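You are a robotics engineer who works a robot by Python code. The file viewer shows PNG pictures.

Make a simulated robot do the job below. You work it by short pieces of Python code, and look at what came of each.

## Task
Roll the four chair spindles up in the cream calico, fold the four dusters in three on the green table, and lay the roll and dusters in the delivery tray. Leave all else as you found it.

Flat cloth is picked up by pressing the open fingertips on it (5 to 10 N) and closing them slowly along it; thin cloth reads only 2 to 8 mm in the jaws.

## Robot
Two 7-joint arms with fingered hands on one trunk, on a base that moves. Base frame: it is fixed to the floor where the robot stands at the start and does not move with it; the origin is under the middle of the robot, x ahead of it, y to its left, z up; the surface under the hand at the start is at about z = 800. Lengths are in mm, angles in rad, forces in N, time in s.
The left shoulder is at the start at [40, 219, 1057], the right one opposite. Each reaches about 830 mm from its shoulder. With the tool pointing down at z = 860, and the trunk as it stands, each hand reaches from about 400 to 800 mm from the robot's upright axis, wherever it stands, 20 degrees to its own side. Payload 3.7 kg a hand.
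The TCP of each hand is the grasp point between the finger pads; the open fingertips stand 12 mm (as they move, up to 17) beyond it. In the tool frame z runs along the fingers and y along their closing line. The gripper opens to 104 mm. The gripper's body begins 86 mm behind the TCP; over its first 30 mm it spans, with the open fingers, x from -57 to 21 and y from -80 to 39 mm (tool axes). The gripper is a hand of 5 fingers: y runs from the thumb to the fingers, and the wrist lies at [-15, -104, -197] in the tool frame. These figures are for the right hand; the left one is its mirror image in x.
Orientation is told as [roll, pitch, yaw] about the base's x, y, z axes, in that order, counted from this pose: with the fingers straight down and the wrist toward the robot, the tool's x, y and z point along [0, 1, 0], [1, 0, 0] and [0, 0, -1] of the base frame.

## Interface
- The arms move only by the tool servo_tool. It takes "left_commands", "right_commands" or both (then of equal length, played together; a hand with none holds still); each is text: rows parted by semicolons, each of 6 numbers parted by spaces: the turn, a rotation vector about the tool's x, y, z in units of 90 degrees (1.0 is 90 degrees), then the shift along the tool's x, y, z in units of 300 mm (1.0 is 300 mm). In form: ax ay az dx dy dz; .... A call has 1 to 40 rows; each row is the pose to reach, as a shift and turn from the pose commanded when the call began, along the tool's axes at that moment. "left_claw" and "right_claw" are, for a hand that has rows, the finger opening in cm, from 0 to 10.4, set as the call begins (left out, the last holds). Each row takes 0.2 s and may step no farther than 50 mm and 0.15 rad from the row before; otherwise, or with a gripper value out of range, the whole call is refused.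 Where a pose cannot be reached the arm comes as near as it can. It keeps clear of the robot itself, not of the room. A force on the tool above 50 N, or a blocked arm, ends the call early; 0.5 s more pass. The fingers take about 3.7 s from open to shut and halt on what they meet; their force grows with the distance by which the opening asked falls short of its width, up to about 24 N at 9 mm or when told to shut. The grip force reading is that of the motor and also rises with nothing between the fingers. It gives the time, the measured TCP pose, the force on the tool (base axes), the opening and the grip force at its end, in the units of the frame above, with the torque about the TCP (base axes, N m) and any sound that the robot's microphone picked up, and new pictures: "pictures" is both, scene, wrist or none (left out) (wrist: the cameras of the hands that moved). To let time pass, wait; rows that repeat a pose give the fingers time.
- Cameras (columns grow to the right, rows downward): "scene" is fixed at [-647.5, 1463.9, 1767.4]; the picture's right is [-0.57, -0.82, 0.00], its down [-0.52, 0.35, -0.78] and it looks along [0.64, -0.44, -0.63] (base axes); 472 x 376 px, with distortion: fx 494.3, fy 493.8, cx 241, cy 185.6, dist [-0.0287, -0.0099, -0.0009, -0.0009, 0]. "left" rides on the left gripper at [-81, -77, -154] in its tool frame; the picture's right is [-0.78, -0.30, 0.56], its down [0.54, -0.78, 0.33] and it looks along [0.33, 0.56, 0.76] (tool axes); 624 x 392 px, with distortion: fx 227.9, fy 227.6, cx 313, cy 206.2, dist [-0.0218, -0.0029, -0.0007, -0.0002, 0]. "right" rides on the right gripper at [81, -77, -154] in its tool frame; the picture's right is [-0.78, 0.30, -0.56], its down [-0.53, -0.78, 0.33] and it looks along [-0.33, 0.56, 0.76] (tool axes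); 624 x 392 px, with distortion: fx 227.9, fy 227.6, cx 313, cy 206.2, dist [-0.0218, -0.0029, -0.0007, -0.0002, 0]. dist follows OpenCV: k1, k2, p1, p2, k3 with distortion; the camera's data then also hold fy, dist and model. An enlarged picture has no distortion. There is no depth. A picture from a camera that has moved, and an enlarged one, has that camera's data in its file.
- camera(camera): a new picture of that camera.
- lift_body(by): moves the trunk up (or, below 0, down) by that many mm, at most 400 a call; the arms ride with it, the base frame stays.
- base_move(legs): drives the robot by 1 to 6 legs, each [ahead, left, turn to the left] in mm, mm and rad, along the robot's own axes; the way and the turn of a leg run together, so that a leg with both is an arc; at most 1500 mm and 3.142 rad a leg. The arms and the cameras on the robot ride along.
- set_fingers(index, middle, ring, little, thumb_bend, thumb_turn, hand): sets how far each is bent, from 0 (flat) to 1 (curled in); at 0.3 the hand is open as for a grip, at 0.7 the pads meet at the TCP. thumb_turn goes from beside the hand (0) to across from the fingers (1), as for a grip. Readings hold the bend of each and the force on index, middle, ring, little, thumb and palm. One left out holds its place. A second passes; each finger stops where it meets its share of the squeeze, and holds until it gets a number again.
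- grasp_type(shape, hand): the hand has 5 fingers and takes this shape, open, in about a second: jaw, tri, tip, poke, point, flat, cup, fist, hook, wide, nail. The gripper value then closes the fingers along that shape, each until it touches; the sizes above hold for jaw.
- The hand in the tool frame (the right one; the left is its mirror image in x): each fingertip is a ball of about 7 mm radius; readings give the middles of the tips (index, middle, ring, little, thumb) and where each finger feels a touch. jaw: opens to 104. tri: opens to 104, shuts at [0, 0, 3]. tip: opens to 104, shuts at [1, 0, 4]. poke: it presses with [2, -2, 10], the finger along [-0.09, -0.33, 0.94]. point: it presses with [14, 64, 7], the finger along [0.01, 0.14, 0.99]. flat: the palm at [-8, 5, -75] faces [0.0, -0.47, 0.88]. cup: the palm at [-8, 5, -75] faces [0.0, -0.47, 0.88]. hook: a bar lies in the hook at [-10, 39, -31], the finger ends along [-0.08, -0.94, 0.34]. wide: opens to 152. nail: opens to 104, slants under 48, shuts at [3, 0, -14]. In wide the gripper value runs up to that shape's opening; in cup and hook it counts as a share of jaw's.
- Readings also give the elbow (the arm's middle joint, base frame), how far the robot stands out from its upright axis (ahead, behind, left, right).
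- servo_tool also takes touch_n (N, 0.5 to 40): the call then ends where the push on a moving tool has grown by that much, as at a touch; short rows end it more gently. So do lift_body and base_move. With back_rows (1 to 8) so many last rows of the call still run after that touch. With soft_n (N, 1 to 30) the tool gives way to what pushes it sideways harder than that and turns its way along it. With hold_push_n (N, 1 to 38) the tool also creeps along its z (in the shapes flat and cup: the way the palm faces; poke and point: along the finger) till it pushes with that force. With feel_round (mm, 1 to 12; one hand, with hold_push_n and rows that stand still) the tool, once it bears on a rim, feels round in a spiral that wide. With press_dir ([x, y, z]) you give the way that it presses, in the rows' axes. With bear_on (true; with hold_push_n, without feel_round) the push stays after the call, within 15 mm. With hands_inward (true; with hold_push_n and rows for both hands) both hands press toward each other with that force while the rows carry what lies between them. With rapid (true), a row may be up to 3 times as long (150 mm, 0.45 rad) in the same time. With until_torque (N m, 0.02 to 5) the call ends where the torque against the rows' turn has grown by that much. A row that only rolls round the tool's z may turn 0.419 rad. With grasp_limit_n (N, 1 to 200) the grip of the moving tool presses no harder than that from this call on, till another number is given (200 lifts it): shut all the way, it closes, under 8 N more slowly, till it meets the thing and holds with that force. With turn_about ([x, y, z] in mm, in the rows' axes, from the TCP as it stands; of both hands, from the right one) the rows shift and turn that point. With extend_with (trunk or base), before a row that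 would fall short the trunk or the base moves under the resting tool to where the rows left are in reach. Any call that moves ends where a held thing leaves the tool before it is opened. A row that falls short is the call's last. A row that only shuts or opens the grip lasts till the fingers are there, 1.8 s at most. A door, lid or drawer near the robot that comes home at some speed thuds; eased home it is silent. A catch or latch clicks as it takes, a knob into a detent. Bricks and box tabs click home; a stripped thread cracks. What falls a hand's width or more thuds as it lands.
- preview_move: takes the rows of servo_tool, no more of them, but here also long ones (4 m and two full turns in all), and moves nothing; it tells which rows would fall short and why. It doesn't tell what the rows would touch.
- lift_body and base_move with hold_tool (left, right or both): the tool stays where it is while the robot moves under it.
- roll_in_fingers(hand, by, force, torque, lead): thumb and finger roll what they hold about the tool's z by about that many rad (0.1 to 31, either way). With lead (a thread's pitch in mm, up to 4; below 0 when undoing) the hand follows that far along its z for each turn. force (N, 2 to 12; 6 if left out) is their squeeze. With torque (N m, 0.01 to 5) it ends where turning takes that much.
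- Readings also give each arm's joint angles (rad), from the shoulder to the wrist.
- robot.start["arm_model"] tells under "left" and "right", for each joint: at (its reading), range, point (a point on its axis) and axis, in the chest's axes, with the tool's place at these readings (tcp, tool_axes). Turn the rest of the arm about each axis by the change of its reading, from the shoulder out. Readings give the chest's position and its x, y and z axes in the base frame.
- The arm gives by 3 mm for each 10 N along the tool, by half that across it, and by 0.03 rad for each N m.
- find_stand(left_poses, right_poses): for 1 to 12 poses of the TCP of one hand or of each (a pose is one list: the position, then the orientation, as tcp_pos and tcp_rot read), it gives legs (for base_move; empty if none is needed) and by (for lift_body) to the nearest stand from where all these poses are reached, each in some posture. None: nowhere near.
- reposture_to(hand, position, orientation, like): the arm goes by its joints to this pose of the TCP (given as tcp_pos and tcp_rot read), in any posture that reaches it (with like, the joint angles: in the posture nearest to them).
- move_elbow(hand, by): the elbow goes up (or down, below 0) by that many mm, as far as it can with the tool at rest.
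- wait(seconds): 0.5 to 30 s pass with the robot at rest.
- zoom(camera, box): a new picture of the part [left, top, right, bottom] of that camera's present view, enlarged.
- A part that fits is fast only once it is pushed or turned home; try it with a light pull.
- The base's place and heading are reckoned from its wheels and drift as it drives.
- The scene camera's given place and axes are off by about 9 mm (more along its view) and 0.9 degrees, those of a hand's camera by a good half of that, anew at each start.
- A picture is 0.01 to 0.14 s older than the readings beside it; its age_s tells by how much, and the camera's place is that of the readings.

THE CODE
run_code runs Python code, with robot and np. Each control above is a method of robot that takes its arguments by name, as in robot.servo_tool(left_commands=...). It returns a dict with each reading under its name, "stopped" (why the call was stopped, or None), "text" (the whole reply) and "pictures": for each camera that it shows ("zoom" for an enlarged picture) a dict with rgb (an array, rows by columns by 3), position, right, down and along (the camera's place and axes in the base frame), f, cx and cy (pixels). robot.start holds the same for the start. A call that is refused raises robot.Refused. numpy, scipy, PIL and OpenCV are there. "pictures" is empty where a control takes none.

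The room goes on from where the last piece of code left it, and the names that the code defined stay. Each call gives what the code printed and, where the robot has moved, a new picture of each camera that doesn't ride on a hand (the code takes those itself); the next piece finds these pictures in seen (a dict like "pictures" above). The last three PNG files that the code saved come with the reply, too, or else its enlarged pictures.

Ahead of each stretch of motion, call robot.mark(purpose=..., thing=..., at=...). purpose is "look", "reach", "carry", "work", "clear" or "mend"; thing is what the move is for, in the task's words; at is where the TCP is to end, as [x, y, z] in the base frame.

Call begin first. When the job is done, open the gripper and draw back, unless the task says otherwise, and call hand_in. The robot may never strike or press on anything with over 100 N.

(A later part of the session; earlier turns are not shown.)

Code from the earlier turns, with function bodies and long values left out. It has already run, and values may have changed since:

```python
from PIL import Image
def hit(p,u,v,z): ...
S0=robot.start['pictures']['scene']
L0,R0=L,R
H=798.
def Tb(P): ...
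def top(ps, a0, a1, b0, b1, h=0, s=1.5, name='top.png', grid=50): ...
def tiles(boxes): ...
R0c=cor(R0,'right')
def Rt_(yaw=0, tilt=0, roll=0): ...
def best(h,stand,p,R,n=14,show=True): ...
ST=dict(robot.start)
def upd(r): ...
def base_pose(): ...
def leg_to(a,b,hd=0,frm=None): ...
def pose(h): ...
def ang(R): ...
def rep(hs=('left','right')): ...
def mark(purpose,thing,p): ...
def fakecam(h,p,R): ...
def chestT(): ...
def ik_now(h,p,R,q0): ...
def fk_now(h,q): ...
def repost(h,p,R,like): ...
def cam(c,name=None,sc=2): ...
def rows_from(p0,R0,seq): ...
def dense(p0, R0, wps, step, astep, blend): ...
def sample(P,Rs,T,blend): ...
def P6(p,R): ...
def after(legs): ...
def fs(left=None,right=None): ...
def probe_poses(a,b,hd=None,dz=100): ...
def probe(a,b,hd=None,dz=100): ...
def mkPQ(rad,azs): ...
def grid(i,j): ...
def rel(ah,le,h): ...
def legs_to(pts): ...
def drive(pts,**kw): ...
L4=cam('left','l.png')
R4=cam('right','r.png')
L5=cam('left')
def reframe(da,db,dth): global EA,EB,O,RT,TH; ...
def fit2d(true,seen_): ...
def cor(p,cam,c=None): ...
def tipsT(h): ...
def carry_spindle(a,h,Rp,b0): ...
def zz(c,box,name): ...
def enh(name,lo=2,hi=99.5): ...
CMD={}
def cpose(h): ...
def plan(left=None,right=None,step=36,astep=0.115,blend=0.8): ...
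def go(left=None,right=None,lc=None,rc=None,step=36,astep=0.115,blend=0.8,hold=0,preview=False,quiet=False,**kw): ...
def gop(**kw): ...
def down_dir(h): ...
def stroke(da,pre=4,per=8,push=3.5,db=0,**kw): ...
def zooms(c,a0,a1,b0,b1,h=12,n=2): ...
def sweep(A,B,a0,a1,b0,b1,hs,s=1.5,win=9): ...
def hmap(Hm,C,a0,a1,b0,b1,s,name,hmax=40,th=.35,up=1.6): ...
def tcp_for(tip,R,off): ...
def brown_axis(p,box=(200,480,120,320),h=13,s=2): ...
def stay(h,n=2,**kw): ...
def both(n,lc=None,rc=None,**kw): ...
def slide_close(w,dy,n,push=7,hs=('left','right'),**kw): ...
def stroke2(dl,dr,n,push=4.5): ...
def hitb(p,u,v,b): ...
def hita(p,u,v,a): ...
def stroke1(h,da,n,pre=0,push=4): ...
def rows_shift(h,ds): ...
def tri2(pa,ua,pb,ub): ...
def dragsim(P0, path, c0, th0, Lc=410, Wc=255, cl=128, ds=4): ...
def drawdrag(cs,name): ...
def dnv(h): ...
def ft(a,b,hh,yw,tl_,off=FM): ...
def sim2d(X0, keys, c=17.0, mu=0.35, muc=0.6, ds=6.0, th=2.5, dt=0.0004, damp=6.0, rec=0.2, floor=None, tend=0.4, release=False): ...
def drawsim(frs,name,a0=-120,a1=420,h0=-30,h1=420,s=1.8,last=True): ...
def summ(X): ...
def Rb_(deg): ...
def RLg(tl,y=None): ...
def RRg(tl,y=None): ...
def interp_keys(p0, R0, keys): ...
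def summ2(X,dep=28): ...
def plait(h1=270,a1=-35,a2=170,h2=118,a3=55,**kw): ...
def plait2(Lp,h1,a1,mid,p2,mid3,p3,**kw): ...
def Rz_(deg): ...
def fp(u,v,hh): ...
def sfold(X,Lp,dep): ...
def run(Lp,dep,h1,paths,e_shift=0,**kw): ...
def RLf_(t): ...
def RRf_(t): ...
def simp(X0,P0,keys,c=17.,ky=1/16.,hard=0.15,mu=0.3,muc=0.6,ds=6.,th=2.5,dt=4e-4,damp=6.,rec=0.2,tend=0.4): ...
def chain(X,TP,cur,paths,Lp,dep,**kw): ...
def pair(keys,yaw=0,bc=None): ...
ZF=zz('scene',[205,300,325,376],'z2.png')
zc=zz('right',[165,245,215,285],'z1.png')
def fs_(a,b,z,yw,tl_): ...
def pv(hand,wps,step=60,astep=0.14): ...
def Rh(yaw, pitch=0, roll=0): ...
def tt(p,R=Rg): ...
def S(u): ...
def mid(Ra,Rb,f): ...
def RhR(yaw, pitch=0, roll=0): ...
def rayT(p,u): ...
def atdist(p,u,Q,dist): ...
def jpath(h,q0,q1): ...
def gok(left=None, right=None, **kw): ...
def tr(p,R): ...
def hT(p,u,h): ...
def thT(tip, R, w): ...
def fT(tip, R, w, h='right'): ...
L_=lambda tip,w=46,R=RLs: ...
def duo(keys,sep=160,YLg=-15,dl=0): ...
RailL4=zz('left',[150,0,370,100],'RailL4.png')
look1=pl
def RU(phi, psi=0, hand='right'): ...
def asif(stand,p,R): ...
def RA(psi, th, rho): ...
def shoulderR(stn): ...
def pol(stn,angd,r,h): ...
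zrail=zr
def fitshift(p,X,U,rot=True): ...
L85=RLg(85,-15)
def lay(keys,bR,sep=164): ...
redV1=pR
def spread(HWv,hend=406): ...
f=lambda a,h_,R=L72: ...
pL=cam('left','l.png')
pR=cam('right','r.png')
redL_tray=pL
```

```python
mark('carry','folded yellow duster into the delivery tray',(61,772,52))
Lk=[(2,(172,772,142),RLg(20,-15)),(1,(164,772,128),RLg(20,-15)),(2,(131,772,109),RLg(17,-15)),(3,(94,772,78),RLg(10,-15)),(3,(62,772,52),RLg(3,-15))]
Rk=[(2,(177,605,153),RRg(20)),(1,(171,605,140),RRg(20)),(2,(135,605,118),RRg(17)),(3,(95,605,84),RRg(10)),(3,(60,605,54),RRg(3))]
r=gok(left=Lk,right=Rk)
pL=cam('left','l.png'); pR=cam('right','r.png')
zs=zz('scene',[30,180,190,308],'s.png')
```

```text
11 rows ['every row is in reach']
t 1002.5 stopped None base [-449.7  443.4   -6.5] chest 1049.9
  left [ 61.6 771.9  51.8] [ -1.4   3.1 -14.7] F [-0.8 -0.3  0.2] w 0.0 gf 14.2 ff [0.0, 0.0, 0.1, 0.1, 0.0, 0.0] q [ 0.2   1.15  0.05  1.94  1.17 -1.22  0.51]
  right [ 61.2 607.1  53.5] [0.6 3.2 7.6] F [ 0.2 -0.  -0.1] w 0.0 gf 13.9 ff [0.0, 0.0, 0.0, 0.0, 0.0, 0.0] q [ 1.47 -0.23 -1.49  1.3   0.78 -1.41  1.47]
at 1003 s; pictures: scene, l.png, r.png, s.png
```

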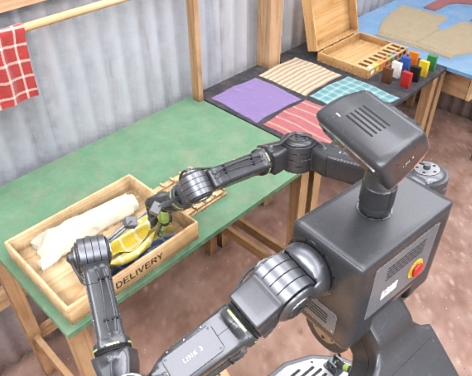

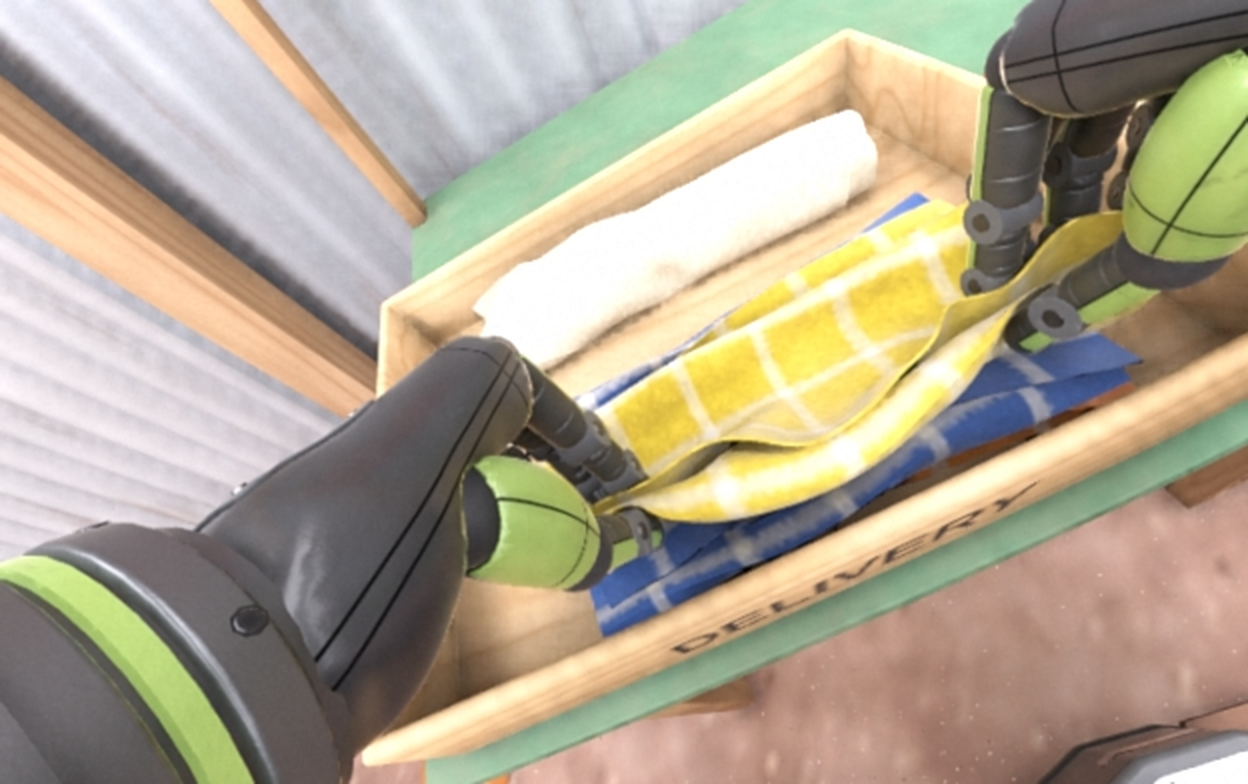

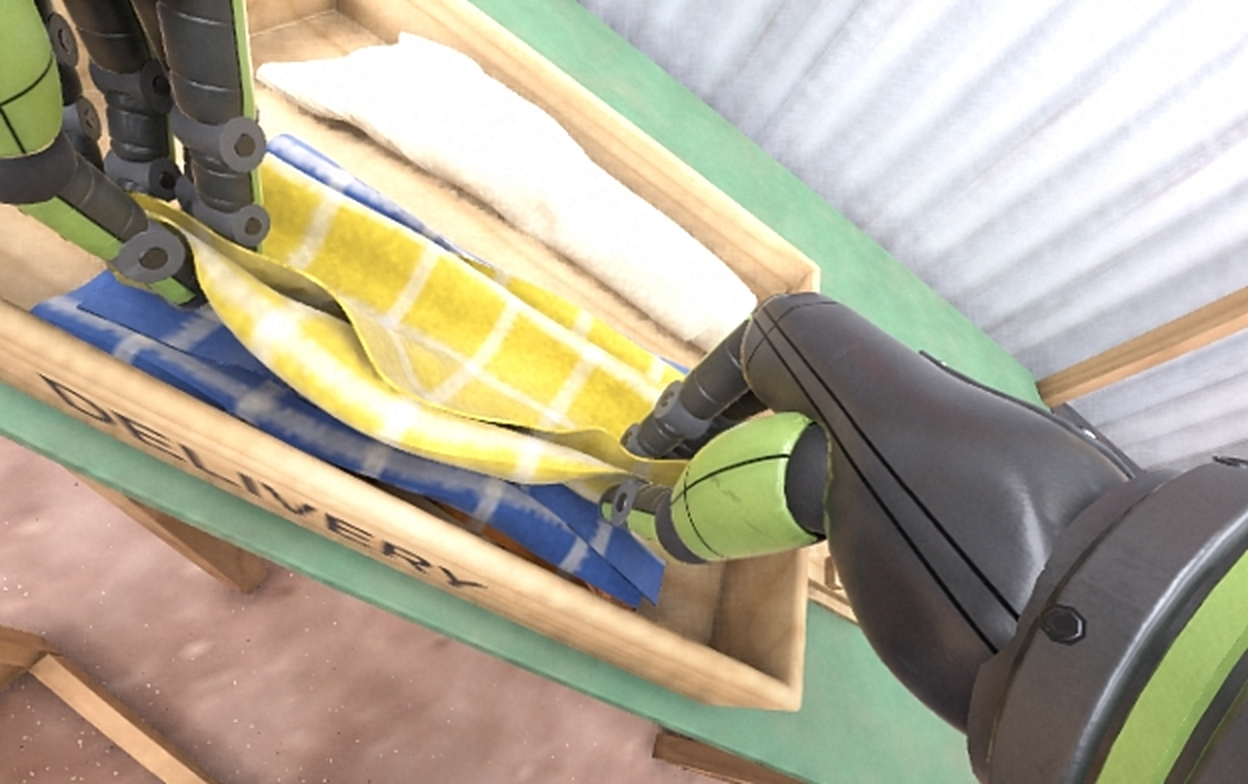

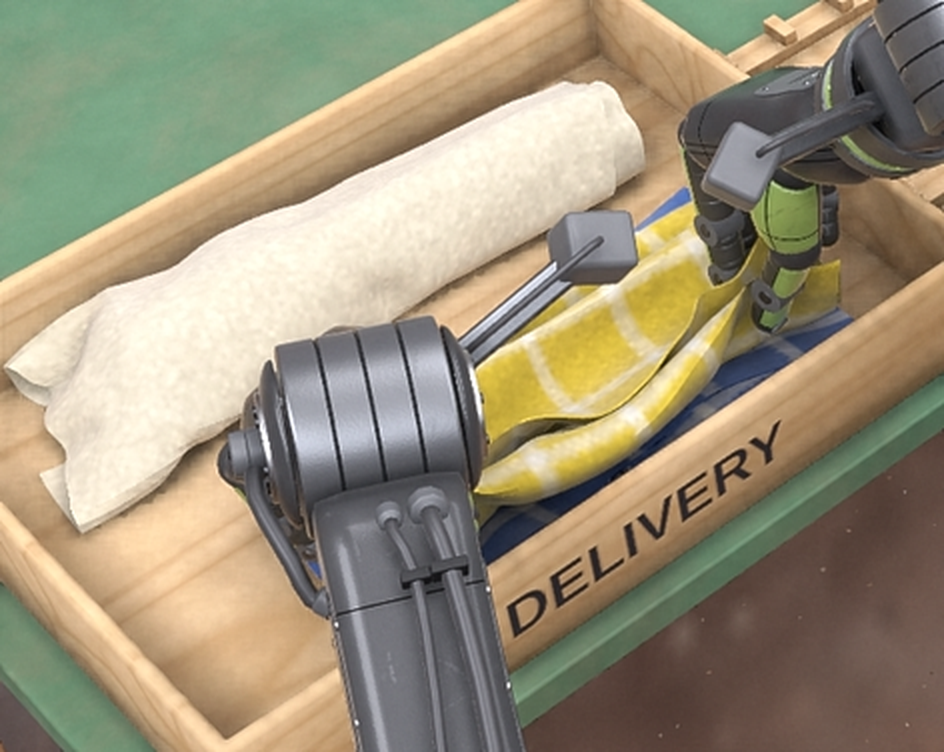

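```python
mark('clear','folded yellow duster',(55,772,130))
r=gok(**lay([(4,58,1,52,3),(2,56,1,84,3),(2,55,1,130,8)],605,sep=167),lc=22,rc=22)
pL=cam('left','l.png'); pR=cam('right','r.png')
zs=zz('scene',[30,180,190,308],'s.png')
```

```text
8 rows ['every row is in reach']
t 1005.3 stopped None base [-449.7  443.4   -6.5] chest 1049.9
  left [ 55.1 772.2 130.5] [ -1.3   8.  -14.9] F [-0.7 -0.5  0.4] w 23.4 gf 0.2 ff [0.0, 0.0, 0.1, 0.1, 0.1, 0.0] q [ 0.28  1.23  0.15  2.    1.25 -1.29  0.56]
  right [ 56.5 606.6 131.9] [0.4 8.1 7.8] F [ 0.3 -0.3  0. ] w 22.2 gf 0.1 ff [0.0, 0.0, 0.1, 0.0, 0.0, 0.0] q [ 1.7  -0.21 -1.52  1.37  0.92 -1.42  1.55]
at 1005 s; pictures: scene, l.png, r.png, s.png
```

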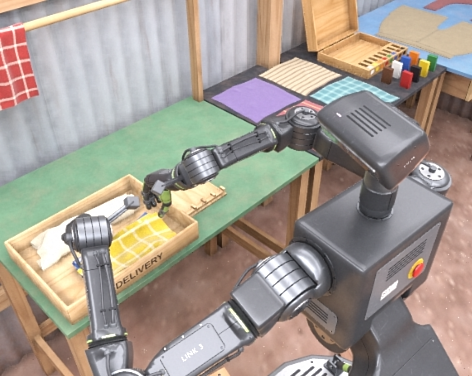

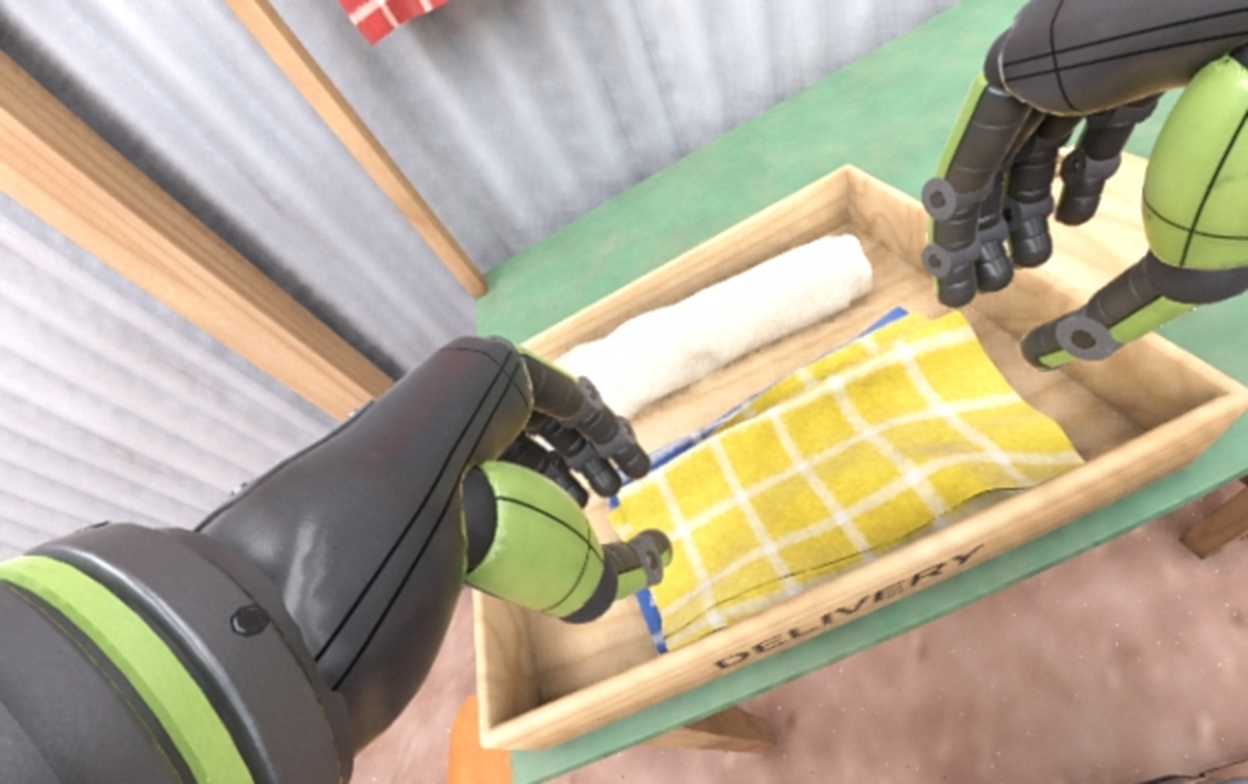

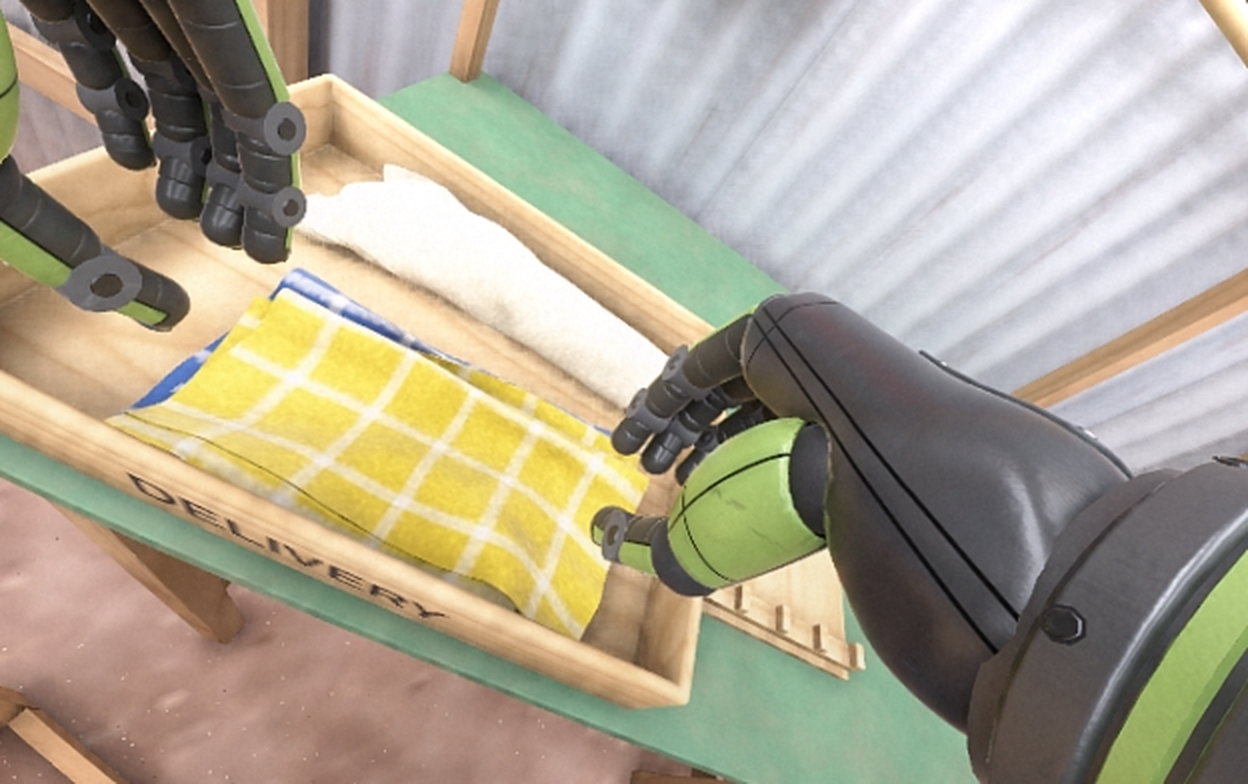

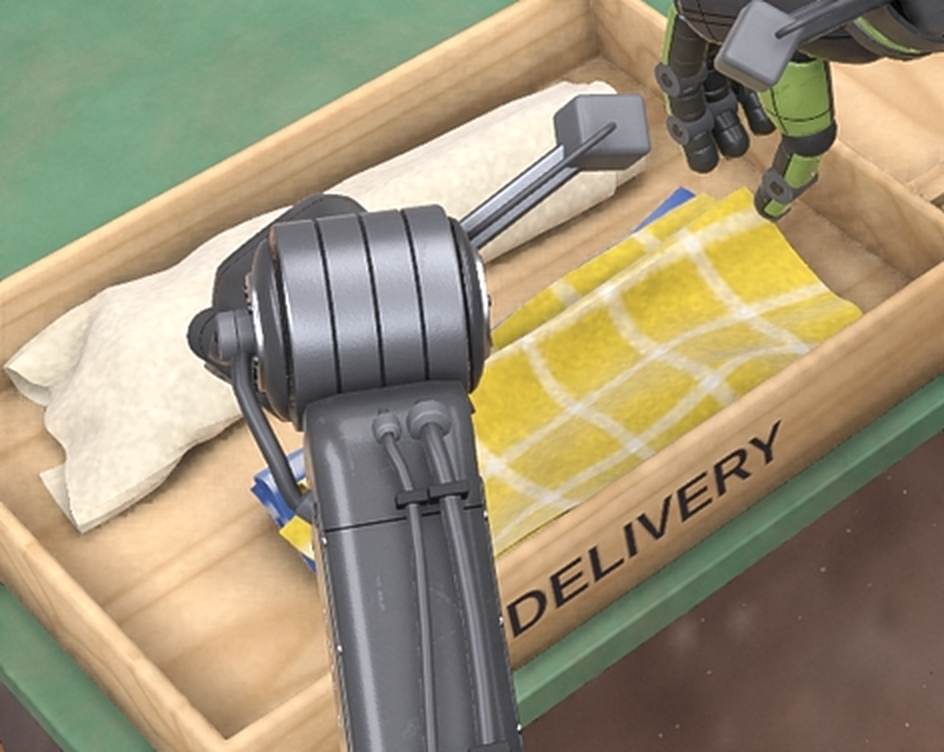

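```python
def im(p,w=624): 
    h_,w_=p['rgb'].shape[:2]; return np.array(Image.fromarray(p['rgb']).resize((w,int(h_*w/w_)),Image.LANCZOS))[:388]
rows=[]
ps_=[ZF,zc,look1,L0,R0c,L4,R4,L5]
ims=[np.pad(im(p),((0,388-im(p).shape[0]),(0,0),(0,0))) for p in ps_]
Image.fromarray(np.vstack([np.hstack(ims[i:i+2]) for i in range(0,8,2)])).save('u.png')
Image.fromarray(S0['rgb']).resize((944,752),Image.LANCZOS).save('s.png')
```

```text
at 1005 s; pictures: u.png, s.png
```

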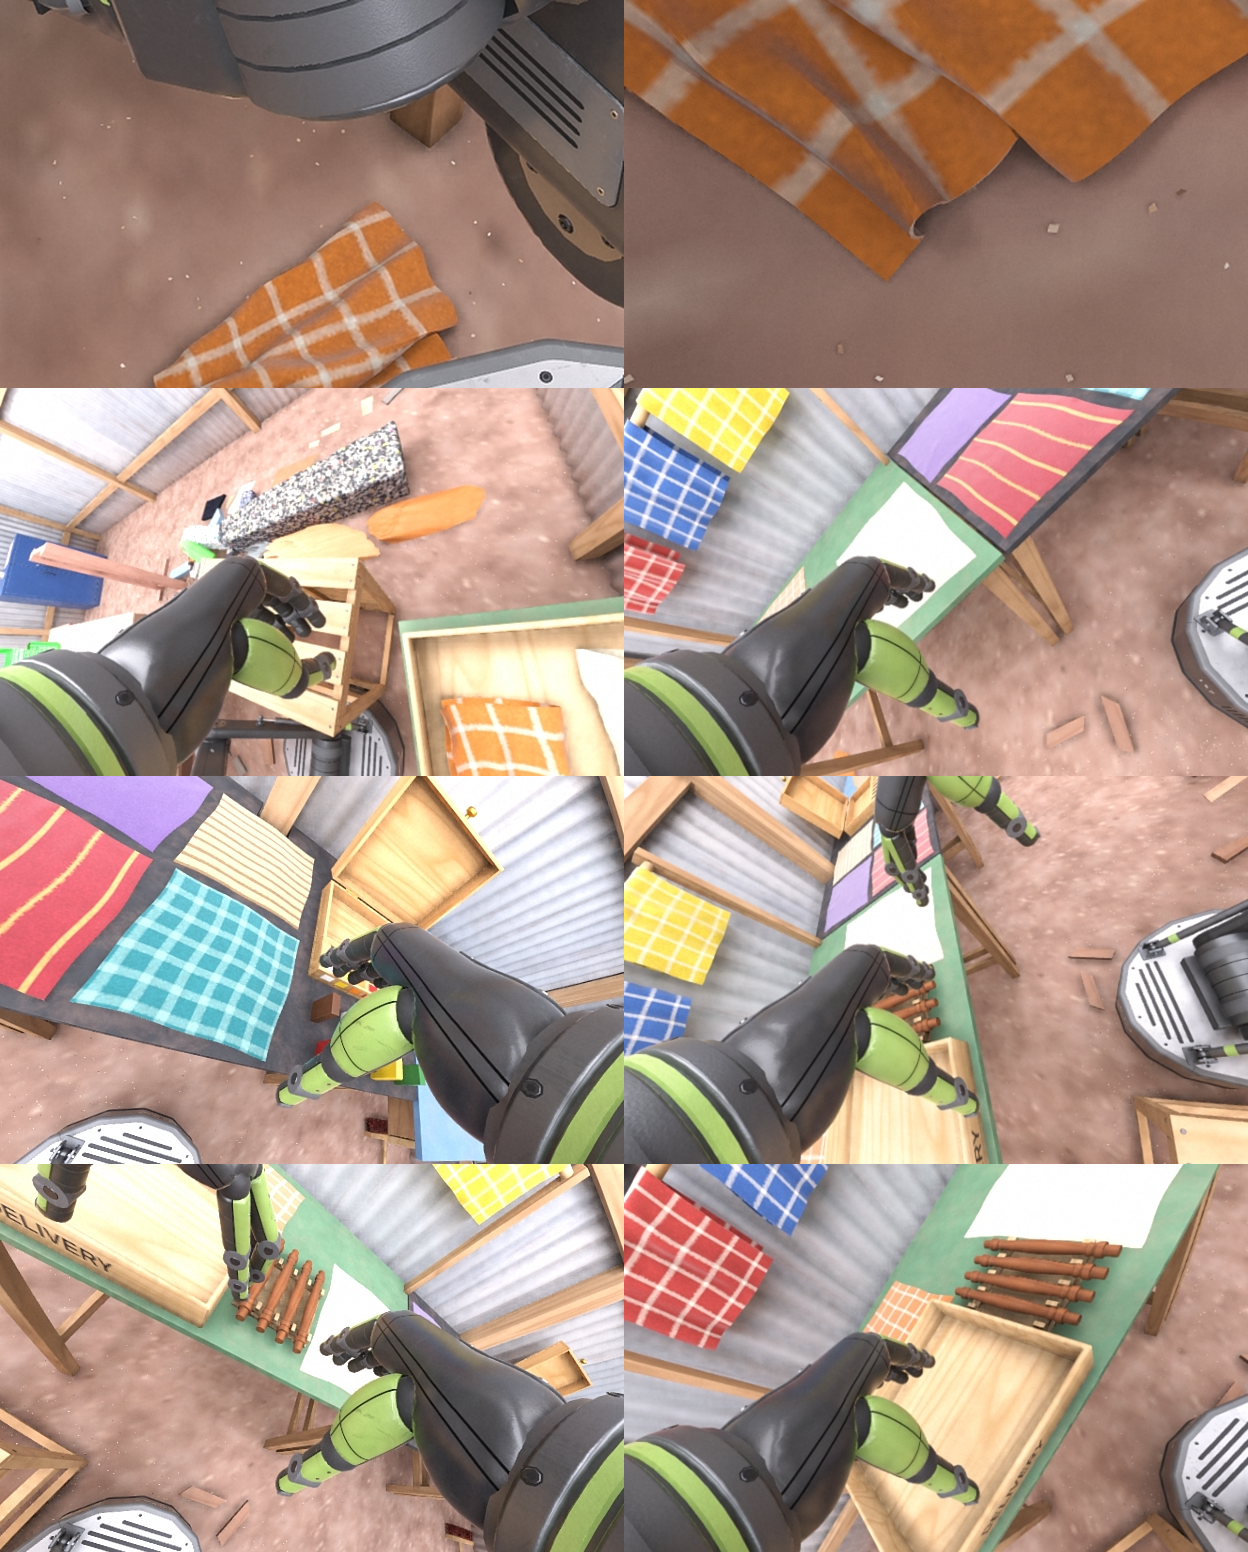

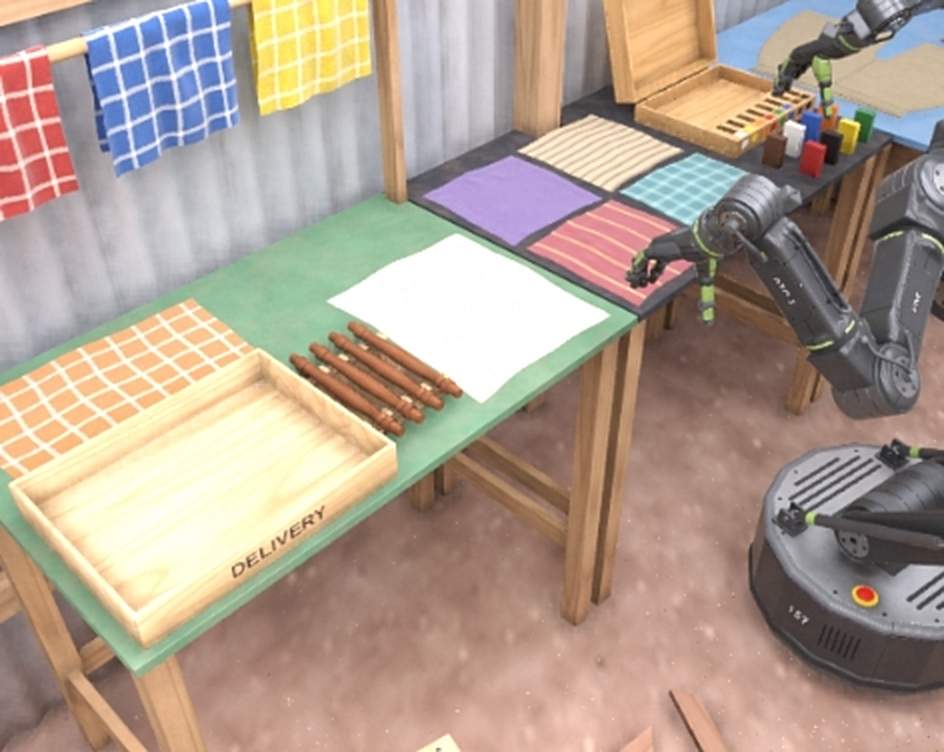

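```python
A=top(L4,-800,100,-100,900,h=-798+8,s=0.62,name='a.png',grid=100)
B=top(R4,-800,100,-100,900,h=-798+8,s=0.62,name='b.png',grid=100)
C=top(S0,-800,100,-100,900,h=-798+8,s=0.62,name='c.png',grid=100)
D=top(L4,-800,100,-100,900,h=-798+190,s=0.62,name='d.png',grid=100)
Image.fromarray(np.vstack([np.hstack([np.array(Image.open(n)) for n in ('a.png','b.png')]),np.hstack([np.array(Image.open(n)) for n in ('c.png','d.png')])])).save('u.png')
import os
for n in 'abcd': os.remove(n+'.png')
```

```text
at 1005 s; pictures: u.png
```

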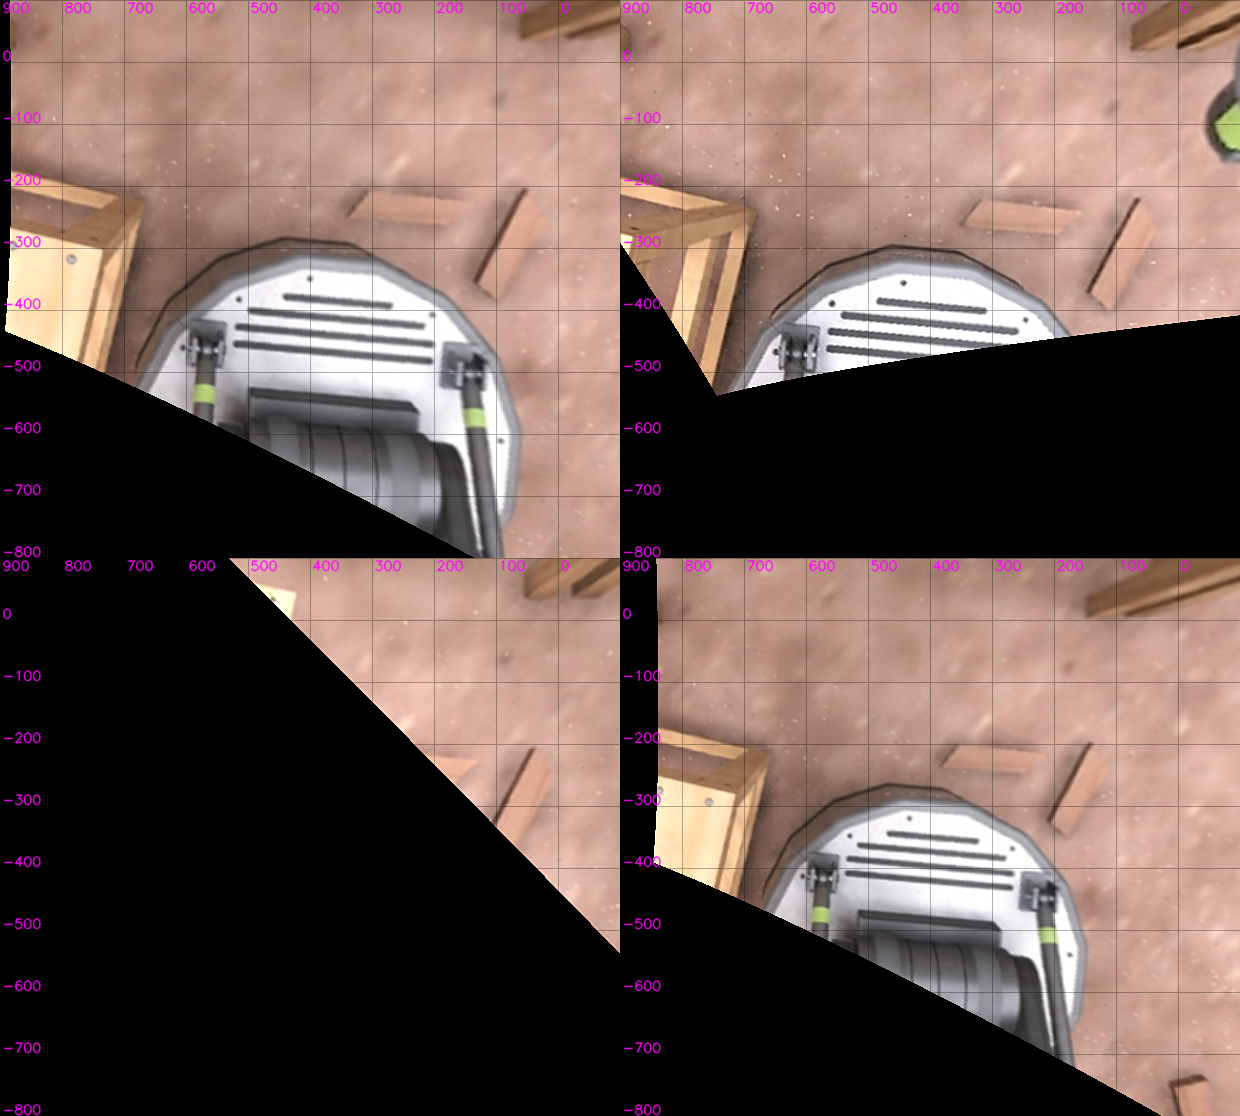

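```python
for u in ((35,165),(165,195),(15,150)):
    print([Tb(hit(look1,u[0],u[1],H+h_)).round(0).tolist() for h_ in (300,150,0,-200,-400)])
print('red now',tri2(redL_tray,(449,188),redV1,(0,0)) if False else '')
print([hita(redL_tray,u/2,v/2,546).round(0).tolist() for u,v in ((449,188),(461,150),(657,73),(620,66))])
for stn_ in ((-440,442,100),(-430,442,100)):
    s_=shoulderR(stn_); d=np.array([547,811])-s_; print(stn_,s_,np.linalg.norm(d),np.degrees(np.arctan2(d[1],d[0])))
stn_=(-440,442,100); s_=shoulderR(stn_)
for r_ in (800,810,820,826,832):
    for pit in (4,12):
        p=(s_[0]+r_*np.cos(np.radians(20.5)),s_[1]+r_*np.sin(np.radians(20.5)),298)
        o=best('right',stn_+(1050,),p,RA(19,pit,180),n=8,show=False)
        print(r_,pit,'none' if not o else (round(o[0][0],2),o[0][1].round(2)))
```

```text
[[-752.0, 1143.0, 300.0], [-2004.0, 1516.0, 150.0], [-3256.0, 1890.0, 0.0], [-4925.0, 2388.0, -200.0], [-6595.0, 2886.0, -400.0]]
[[-141.0, 959.0, 300.0], [-441.0, 1046.0, 150.0], [-742.0, 1133.0, 0.0], [-1143.0, 1249.0, -200.0], [-1544.0, 1365.0, -400.0]]
[[-1248.0, 1331.0, 300.0], [-3272.0, 1996.0, 150.0], [-5295.0, 2662.0, 0.0], [-7993.0, 3549.0, -200.0], [-10692.0, 4436.0, -400.0]]
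red now 
[[546.0, 833.0, 277.0], [546.0, 804.0, 298.0], [546.0, 615.0, 268.0], [546.0, 643.0, 288.0]]
(-440, 442, 100) [-231.2730292   519.42126103] 831.0999151696985 20.538381237509363
(-430, 442, 100) [-221.2730292   519.42126103] 821.7430306434854 20.783000435379055
800 4 (np.float64(0.77), array([ 1.08,  1.76, -1.16,  0.81,  0.31, -0.49, -1.75]))
800 12 (np.float64(0.74), array([ 1.31,  0.99,  1.41,  0.77,  0.08, -0.32,  1.9 ]))
810 4 (np.float64(0.67), array([ 0.89,  1.72, -1.  ,  0.7 ,  0.35, -0.43, -1.77]))
810 12 (np.float64(0.62), array([-0.18,  1.38,  0.82,  0.66, -0.22, -0.37, -2.02]))
820 4 (np.float64(0.54), array([ 0.09,  1.77, -0.62,  0.57,  0.5 , -0.31, -1.49]))
820 12 (np.float64(0.48), array([-0.39,  1.8 , -0.61,  0.51,  0.07, -0.35, -0.62]))
826 4 (np.float64(0.43), array([-0.43,  1.85, -0.68,  0.47,  0.66, -0.18, -1.08]))
826 12 (np.float64(0.36), array([ 1.74,  1.17,  1.76,  0.39,  0.41, -0.18,  0.81]))
832 4 (np.float64(0.29), array([ 1.12,  1.46, -0.41,  0.32,  0.21, -0.31, -2.49]))
832 12 (np.float64(0.13), array([ 1.31,  1.3 ,  0.79,  0.16, -1.2 , -0.03, -2.48]))
at 1005 s; pictures: none, as the robot has not moved
```

```python
home=tuple(base_pose()); print(home)
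pr0_=pol(home,-18+1.5,570,255)
mark('reach','red duster',pr0_)
r=gok(left=[(4,(85,770,225),mid(RLg(8,-15),Rh(-5,5,50),0.45)),(5,(105,720,245),Rh(-5,5,50)),(6,(100,570,265),Rh(-25,10,20)),(4,(70,480,295),Rh(-28,18))],
      right=[(4,(80,500,250),RA(5,15,25)),(5,(92,330,255),mid(RA(5,15,25),RA(-20,-10,55),0.35)),(6,(100,150,255),mid(RA(5,15,25),RA(-20,-10,55),0.75)),(4,pr0_,RA(-20,-10,55))],lc=44,rc=50)
```

```text
(np.float64(-449.7472062835896), np.float64(443.38825075461926), np.float64(-6.483829984434371))
26 rows ['every row is in reach']
t 1012.9 stopped None base [-449.7  443.4   -6.5] chest 1050.5
  left [ 69.8 479.3 294.5] [  62.2   -0.  -107.9] F [ 1.1 -0.4  3.9] w 44.1 gf 0.0 ff [0.1, 0.1, 0.1, 0.1, 0.0, 0.1] q [ 0.56  0.07 -0.68  2.23 -0.94 -1.32  2.41]
  right [112.1  59.9 255.4] [ 32.5  24.9 -62.4] F [0.9 0.9 1.8] w 48.6 gf 0.1 ff [0.1, 0.0, 0.0, 0.0, 0.0, 0.1] q [ 2.18  1.05 -2.13  2.04  0.26 -0.99  0.74]
at 1013 s; pictures: scene
```

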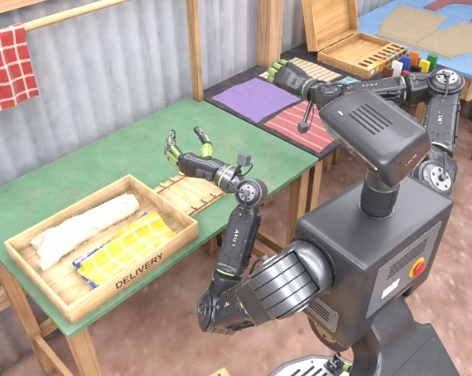

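```python
print({k:Tb(np.array(v,float)).round(0) for k,v in ST.items() if 'elbow' in k and len(np.atleast_1d(v))==3}, ST['stands out'])
el=[Tb(np.array(v,float)) for k,v in ST.items() if 'elbow' in k and k.startswith('left')][0]
if el[2]>-80:
    mark('reach','red duster',pol((-440,442,98),88,570,255))
    r=drive([(-498,442,-6.5),(-498,442,98),(-440,442,98)]); CMD.clear(); rep()
```

```text
{'left_elbow': array([-204.,  647.,   -8.]), 'right_elbow': array([-318.,  -60.,  344.])} [640.0, 400.0, 300.0, 560.0]
drive 7.9 s stopped in leg 3: the robot was blocked (the scanner: something stands in the base's way); the commanded pose is now the measured one [-471.8  439.8   95.6]
t 1020.8 stopped stopped in leg 3: the robot was blocked (the scanner: something stands in the base's way); the commanded pose is now the measured one base [-471.8  439.8   95.6] chest 1050.5
  left [-613.7  941.2  294.1] [ 164.4   -0.  -107.9] F [0.2 1.1 3.9] w 44.1 gf 0.1 ff [0.0, 0.1, 0.1, 0.0, 0.1, 0.0] q [ 0.56  0.08 -0.68  2.23 -0.94 -1.32  2.41]
  right [-212.5 1070.3  255.1] [134.6  24.9 -62.4] F [-1.   0.3  2. ] w 48.6 gf 0.0 ff [0.0, 0.0, 0.1, 0.0, 0.0, 0.1] q [ 2.18  1.05 -2.13  2.04  0.26 -0.99  0.75]
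at 1021 s; pictures: scene
```

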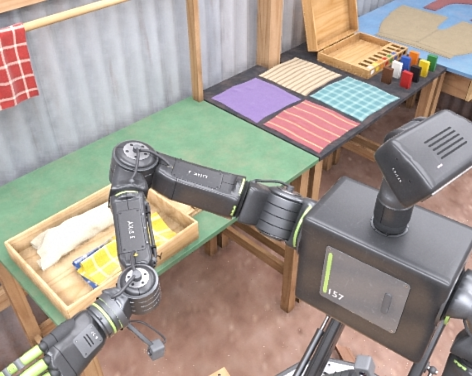

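```python
pL=cam('left','l.png'); pR=cam('right','r.png')
zs=zz('scene',[180,270,400,376],'s.png')
print(ST['stands out'])
```

```text
[640.0, 400.0, 300.0, 560.0]
at 1021 s; pictures: l.png, r.png, s.png
```

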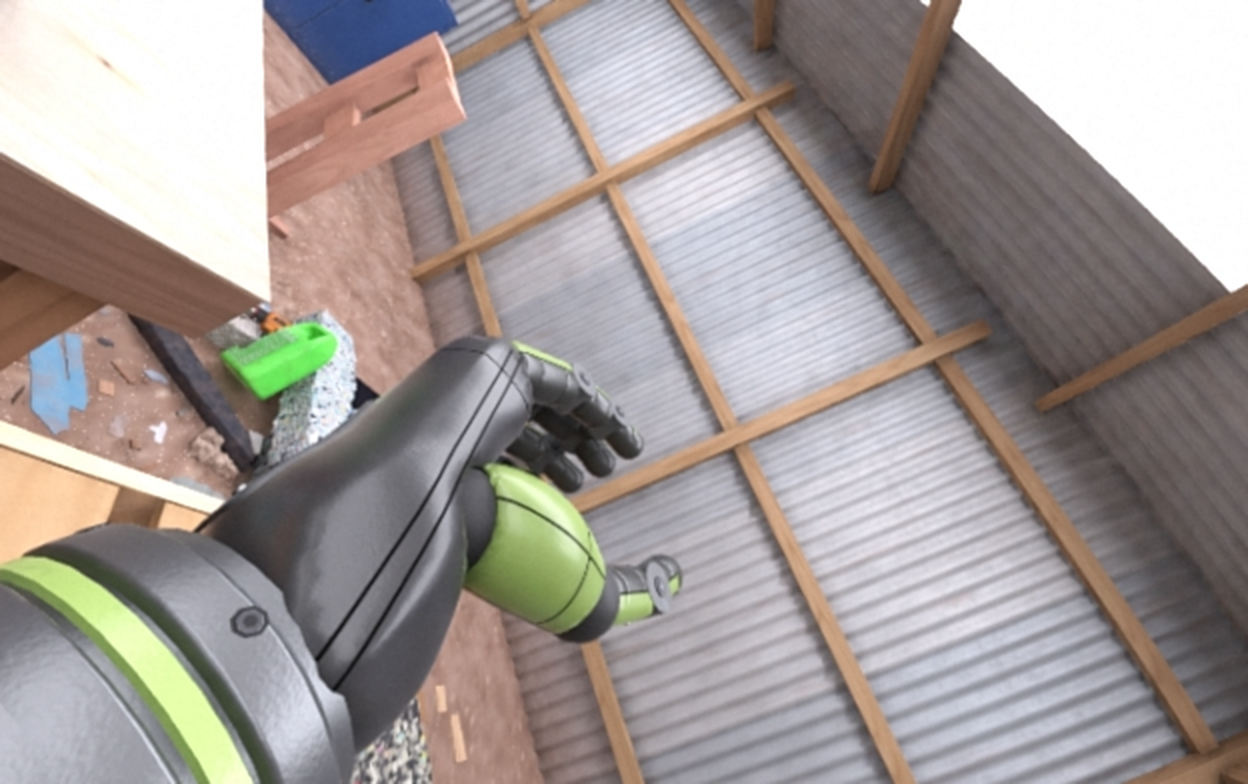

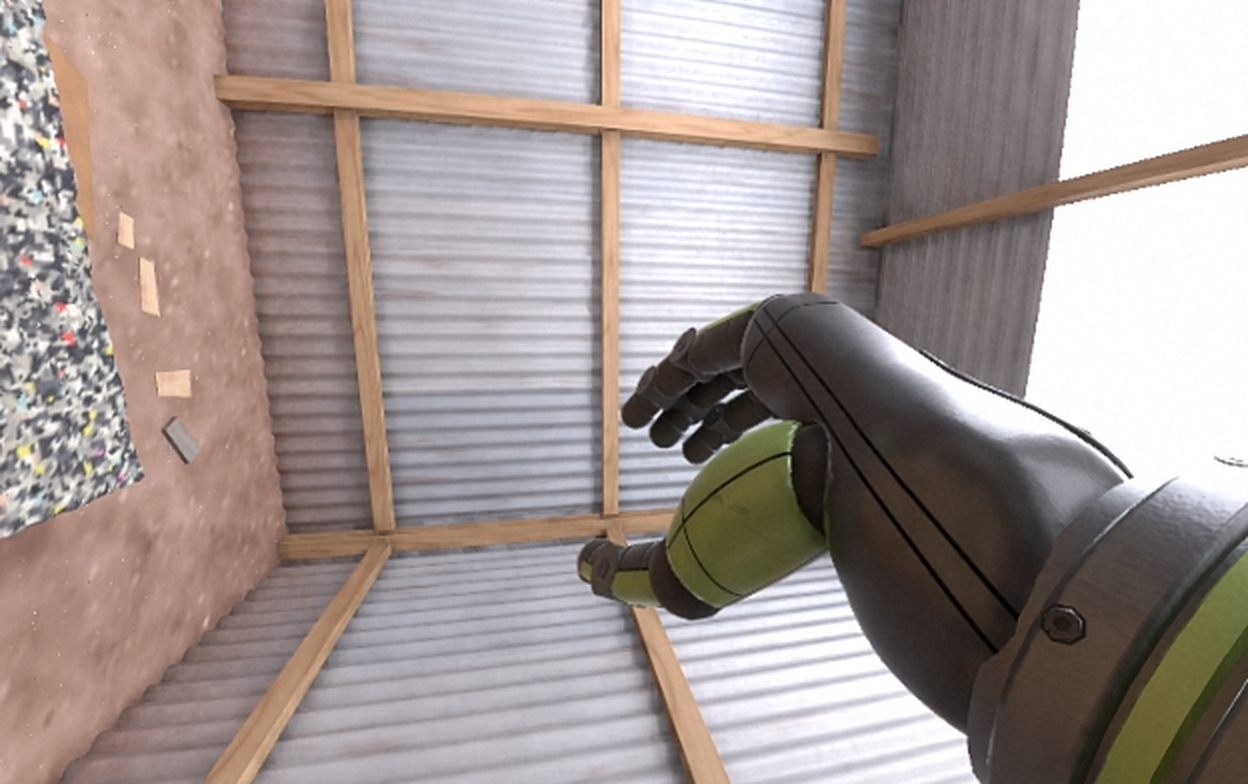

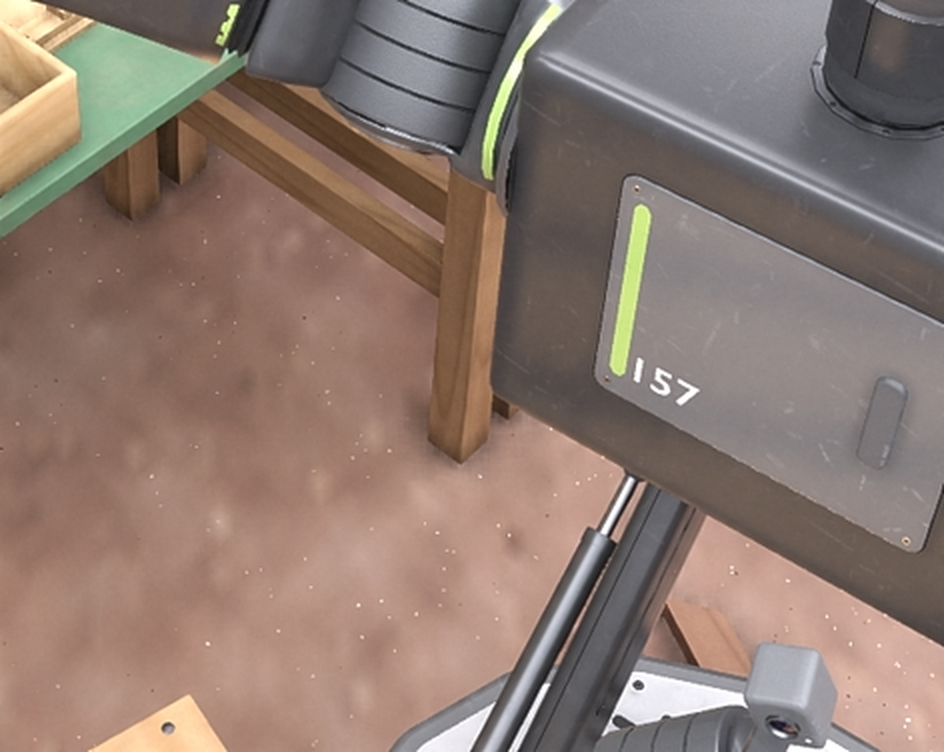

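```python
mark('reach','red duster',pol((-432,439,80),72,570,255))
r=drive([(-472,440,80),(-433,439,80)]); CMD.clear(); rep(['right'])
stn=tuple(base_pose()); print(shoulderR(stn))
```

```text
drive 2.4 s None [-430.7  440.4   79.9]
t 1023.2 stopped None base [-430.7  440.4   79.9] chest 1050.6
  right [-14.5 977.8 255.1] [119.2  24.8 -62.5] F [-0.6  0.5  1.9] w 48.6 gf 0.0 ff [0.0, 0.0, 0.0, 0.0, 0.1, 0.0] q [ 2.18  1.05 -2.13  2.04  0.26 -0.99  0.75]
[-208.04222231  441.26672378]
at 1023 s; pictures: scene
```

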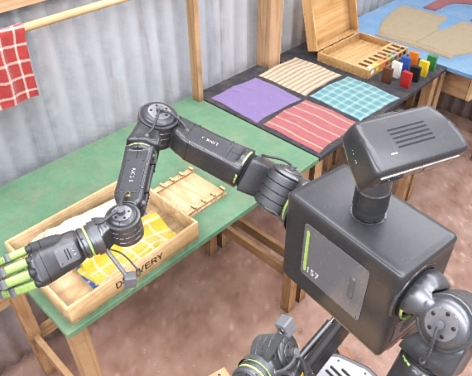

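```python
RBr=RA(22,10,180)
mark('reach','red duster',(478,732,258))
r=gok(right=[(10,pol(stn,45,650,275),RA(42,2,122)),(9,(478,732,258),RBr)])
pR=cam('right','r.png')
zs=zz('scene',[0,10,110,98],'s.png')
```

```text
19 rows ['every row is in reach']
t 1027.5 stopped None base [-430.9  440.5   79.9] chest 1050.1
  right [478.5 731.8 257.4] [ 21.9 -52.1 179.9] F [-3.1  3.4  2.1] w 48.6 gf 0.1 ff [0.1, 0.0, 0.0, 0.0, 0.1, 0.1] q [ 2.04  1.53 -2.18  1.21 -0.11 -0.7  -1.36]
at 1027 s; pictures: scene, r.png, s.png
```

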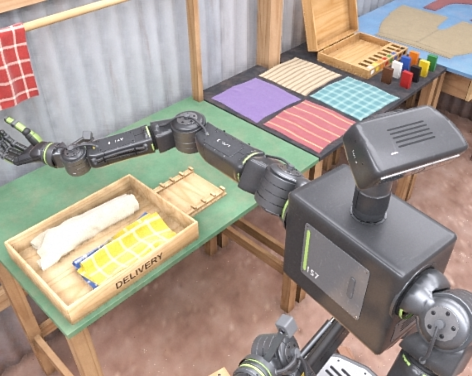

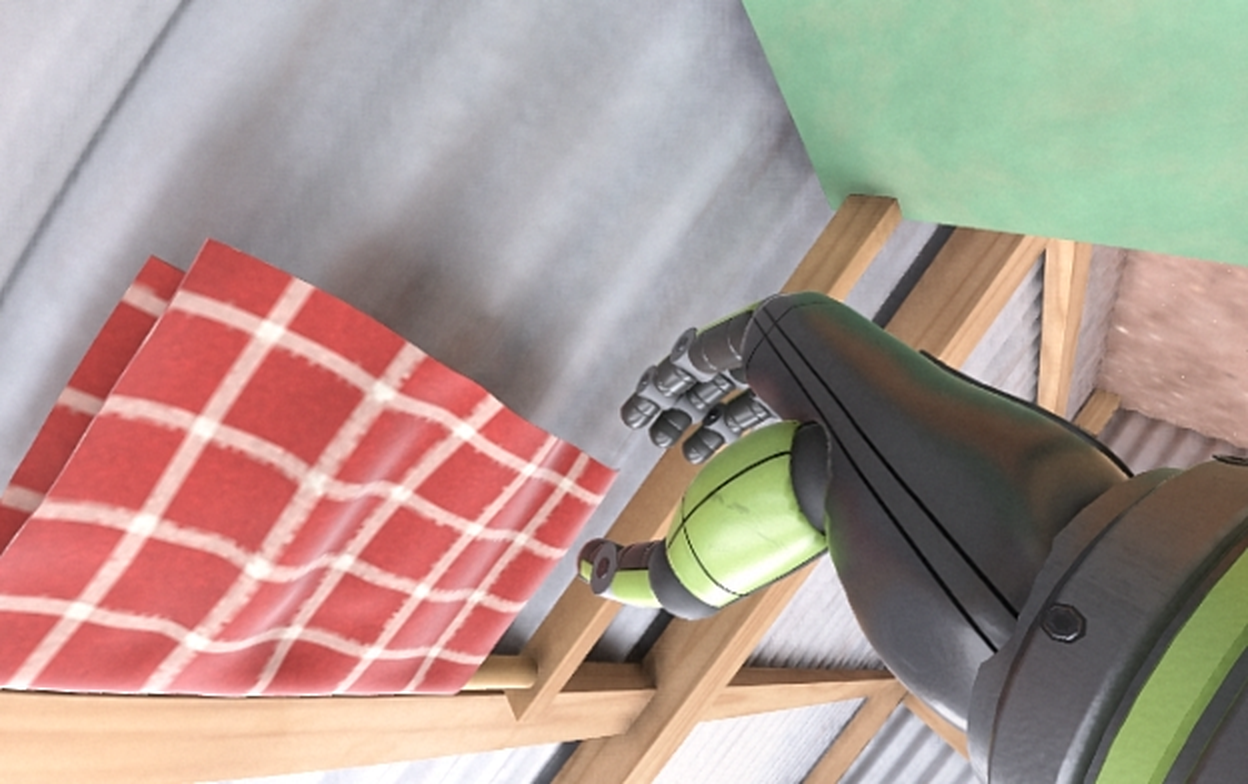

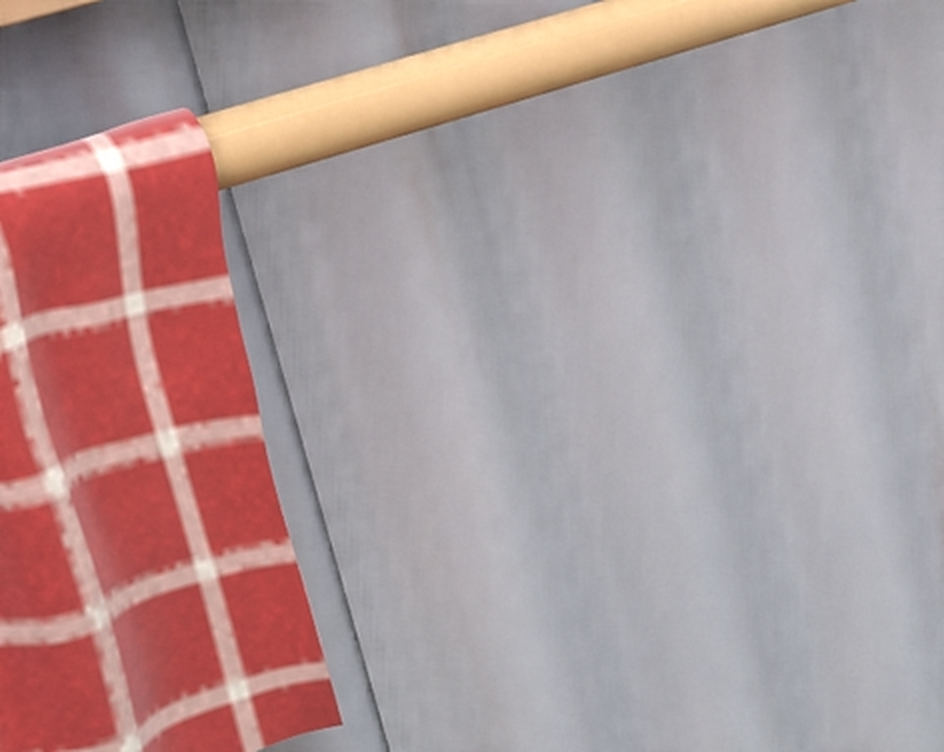

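```python
zr=zz('right',[40,110,330,360],'r.png')
Image.fromarray(np.vstack([RailL4['rgb'],zrail['rgb']])).resize((1248,1552),Image.LANCZOS).save('u.png')
```

```text
at 1027 s; pictures: r.png, u.png
```

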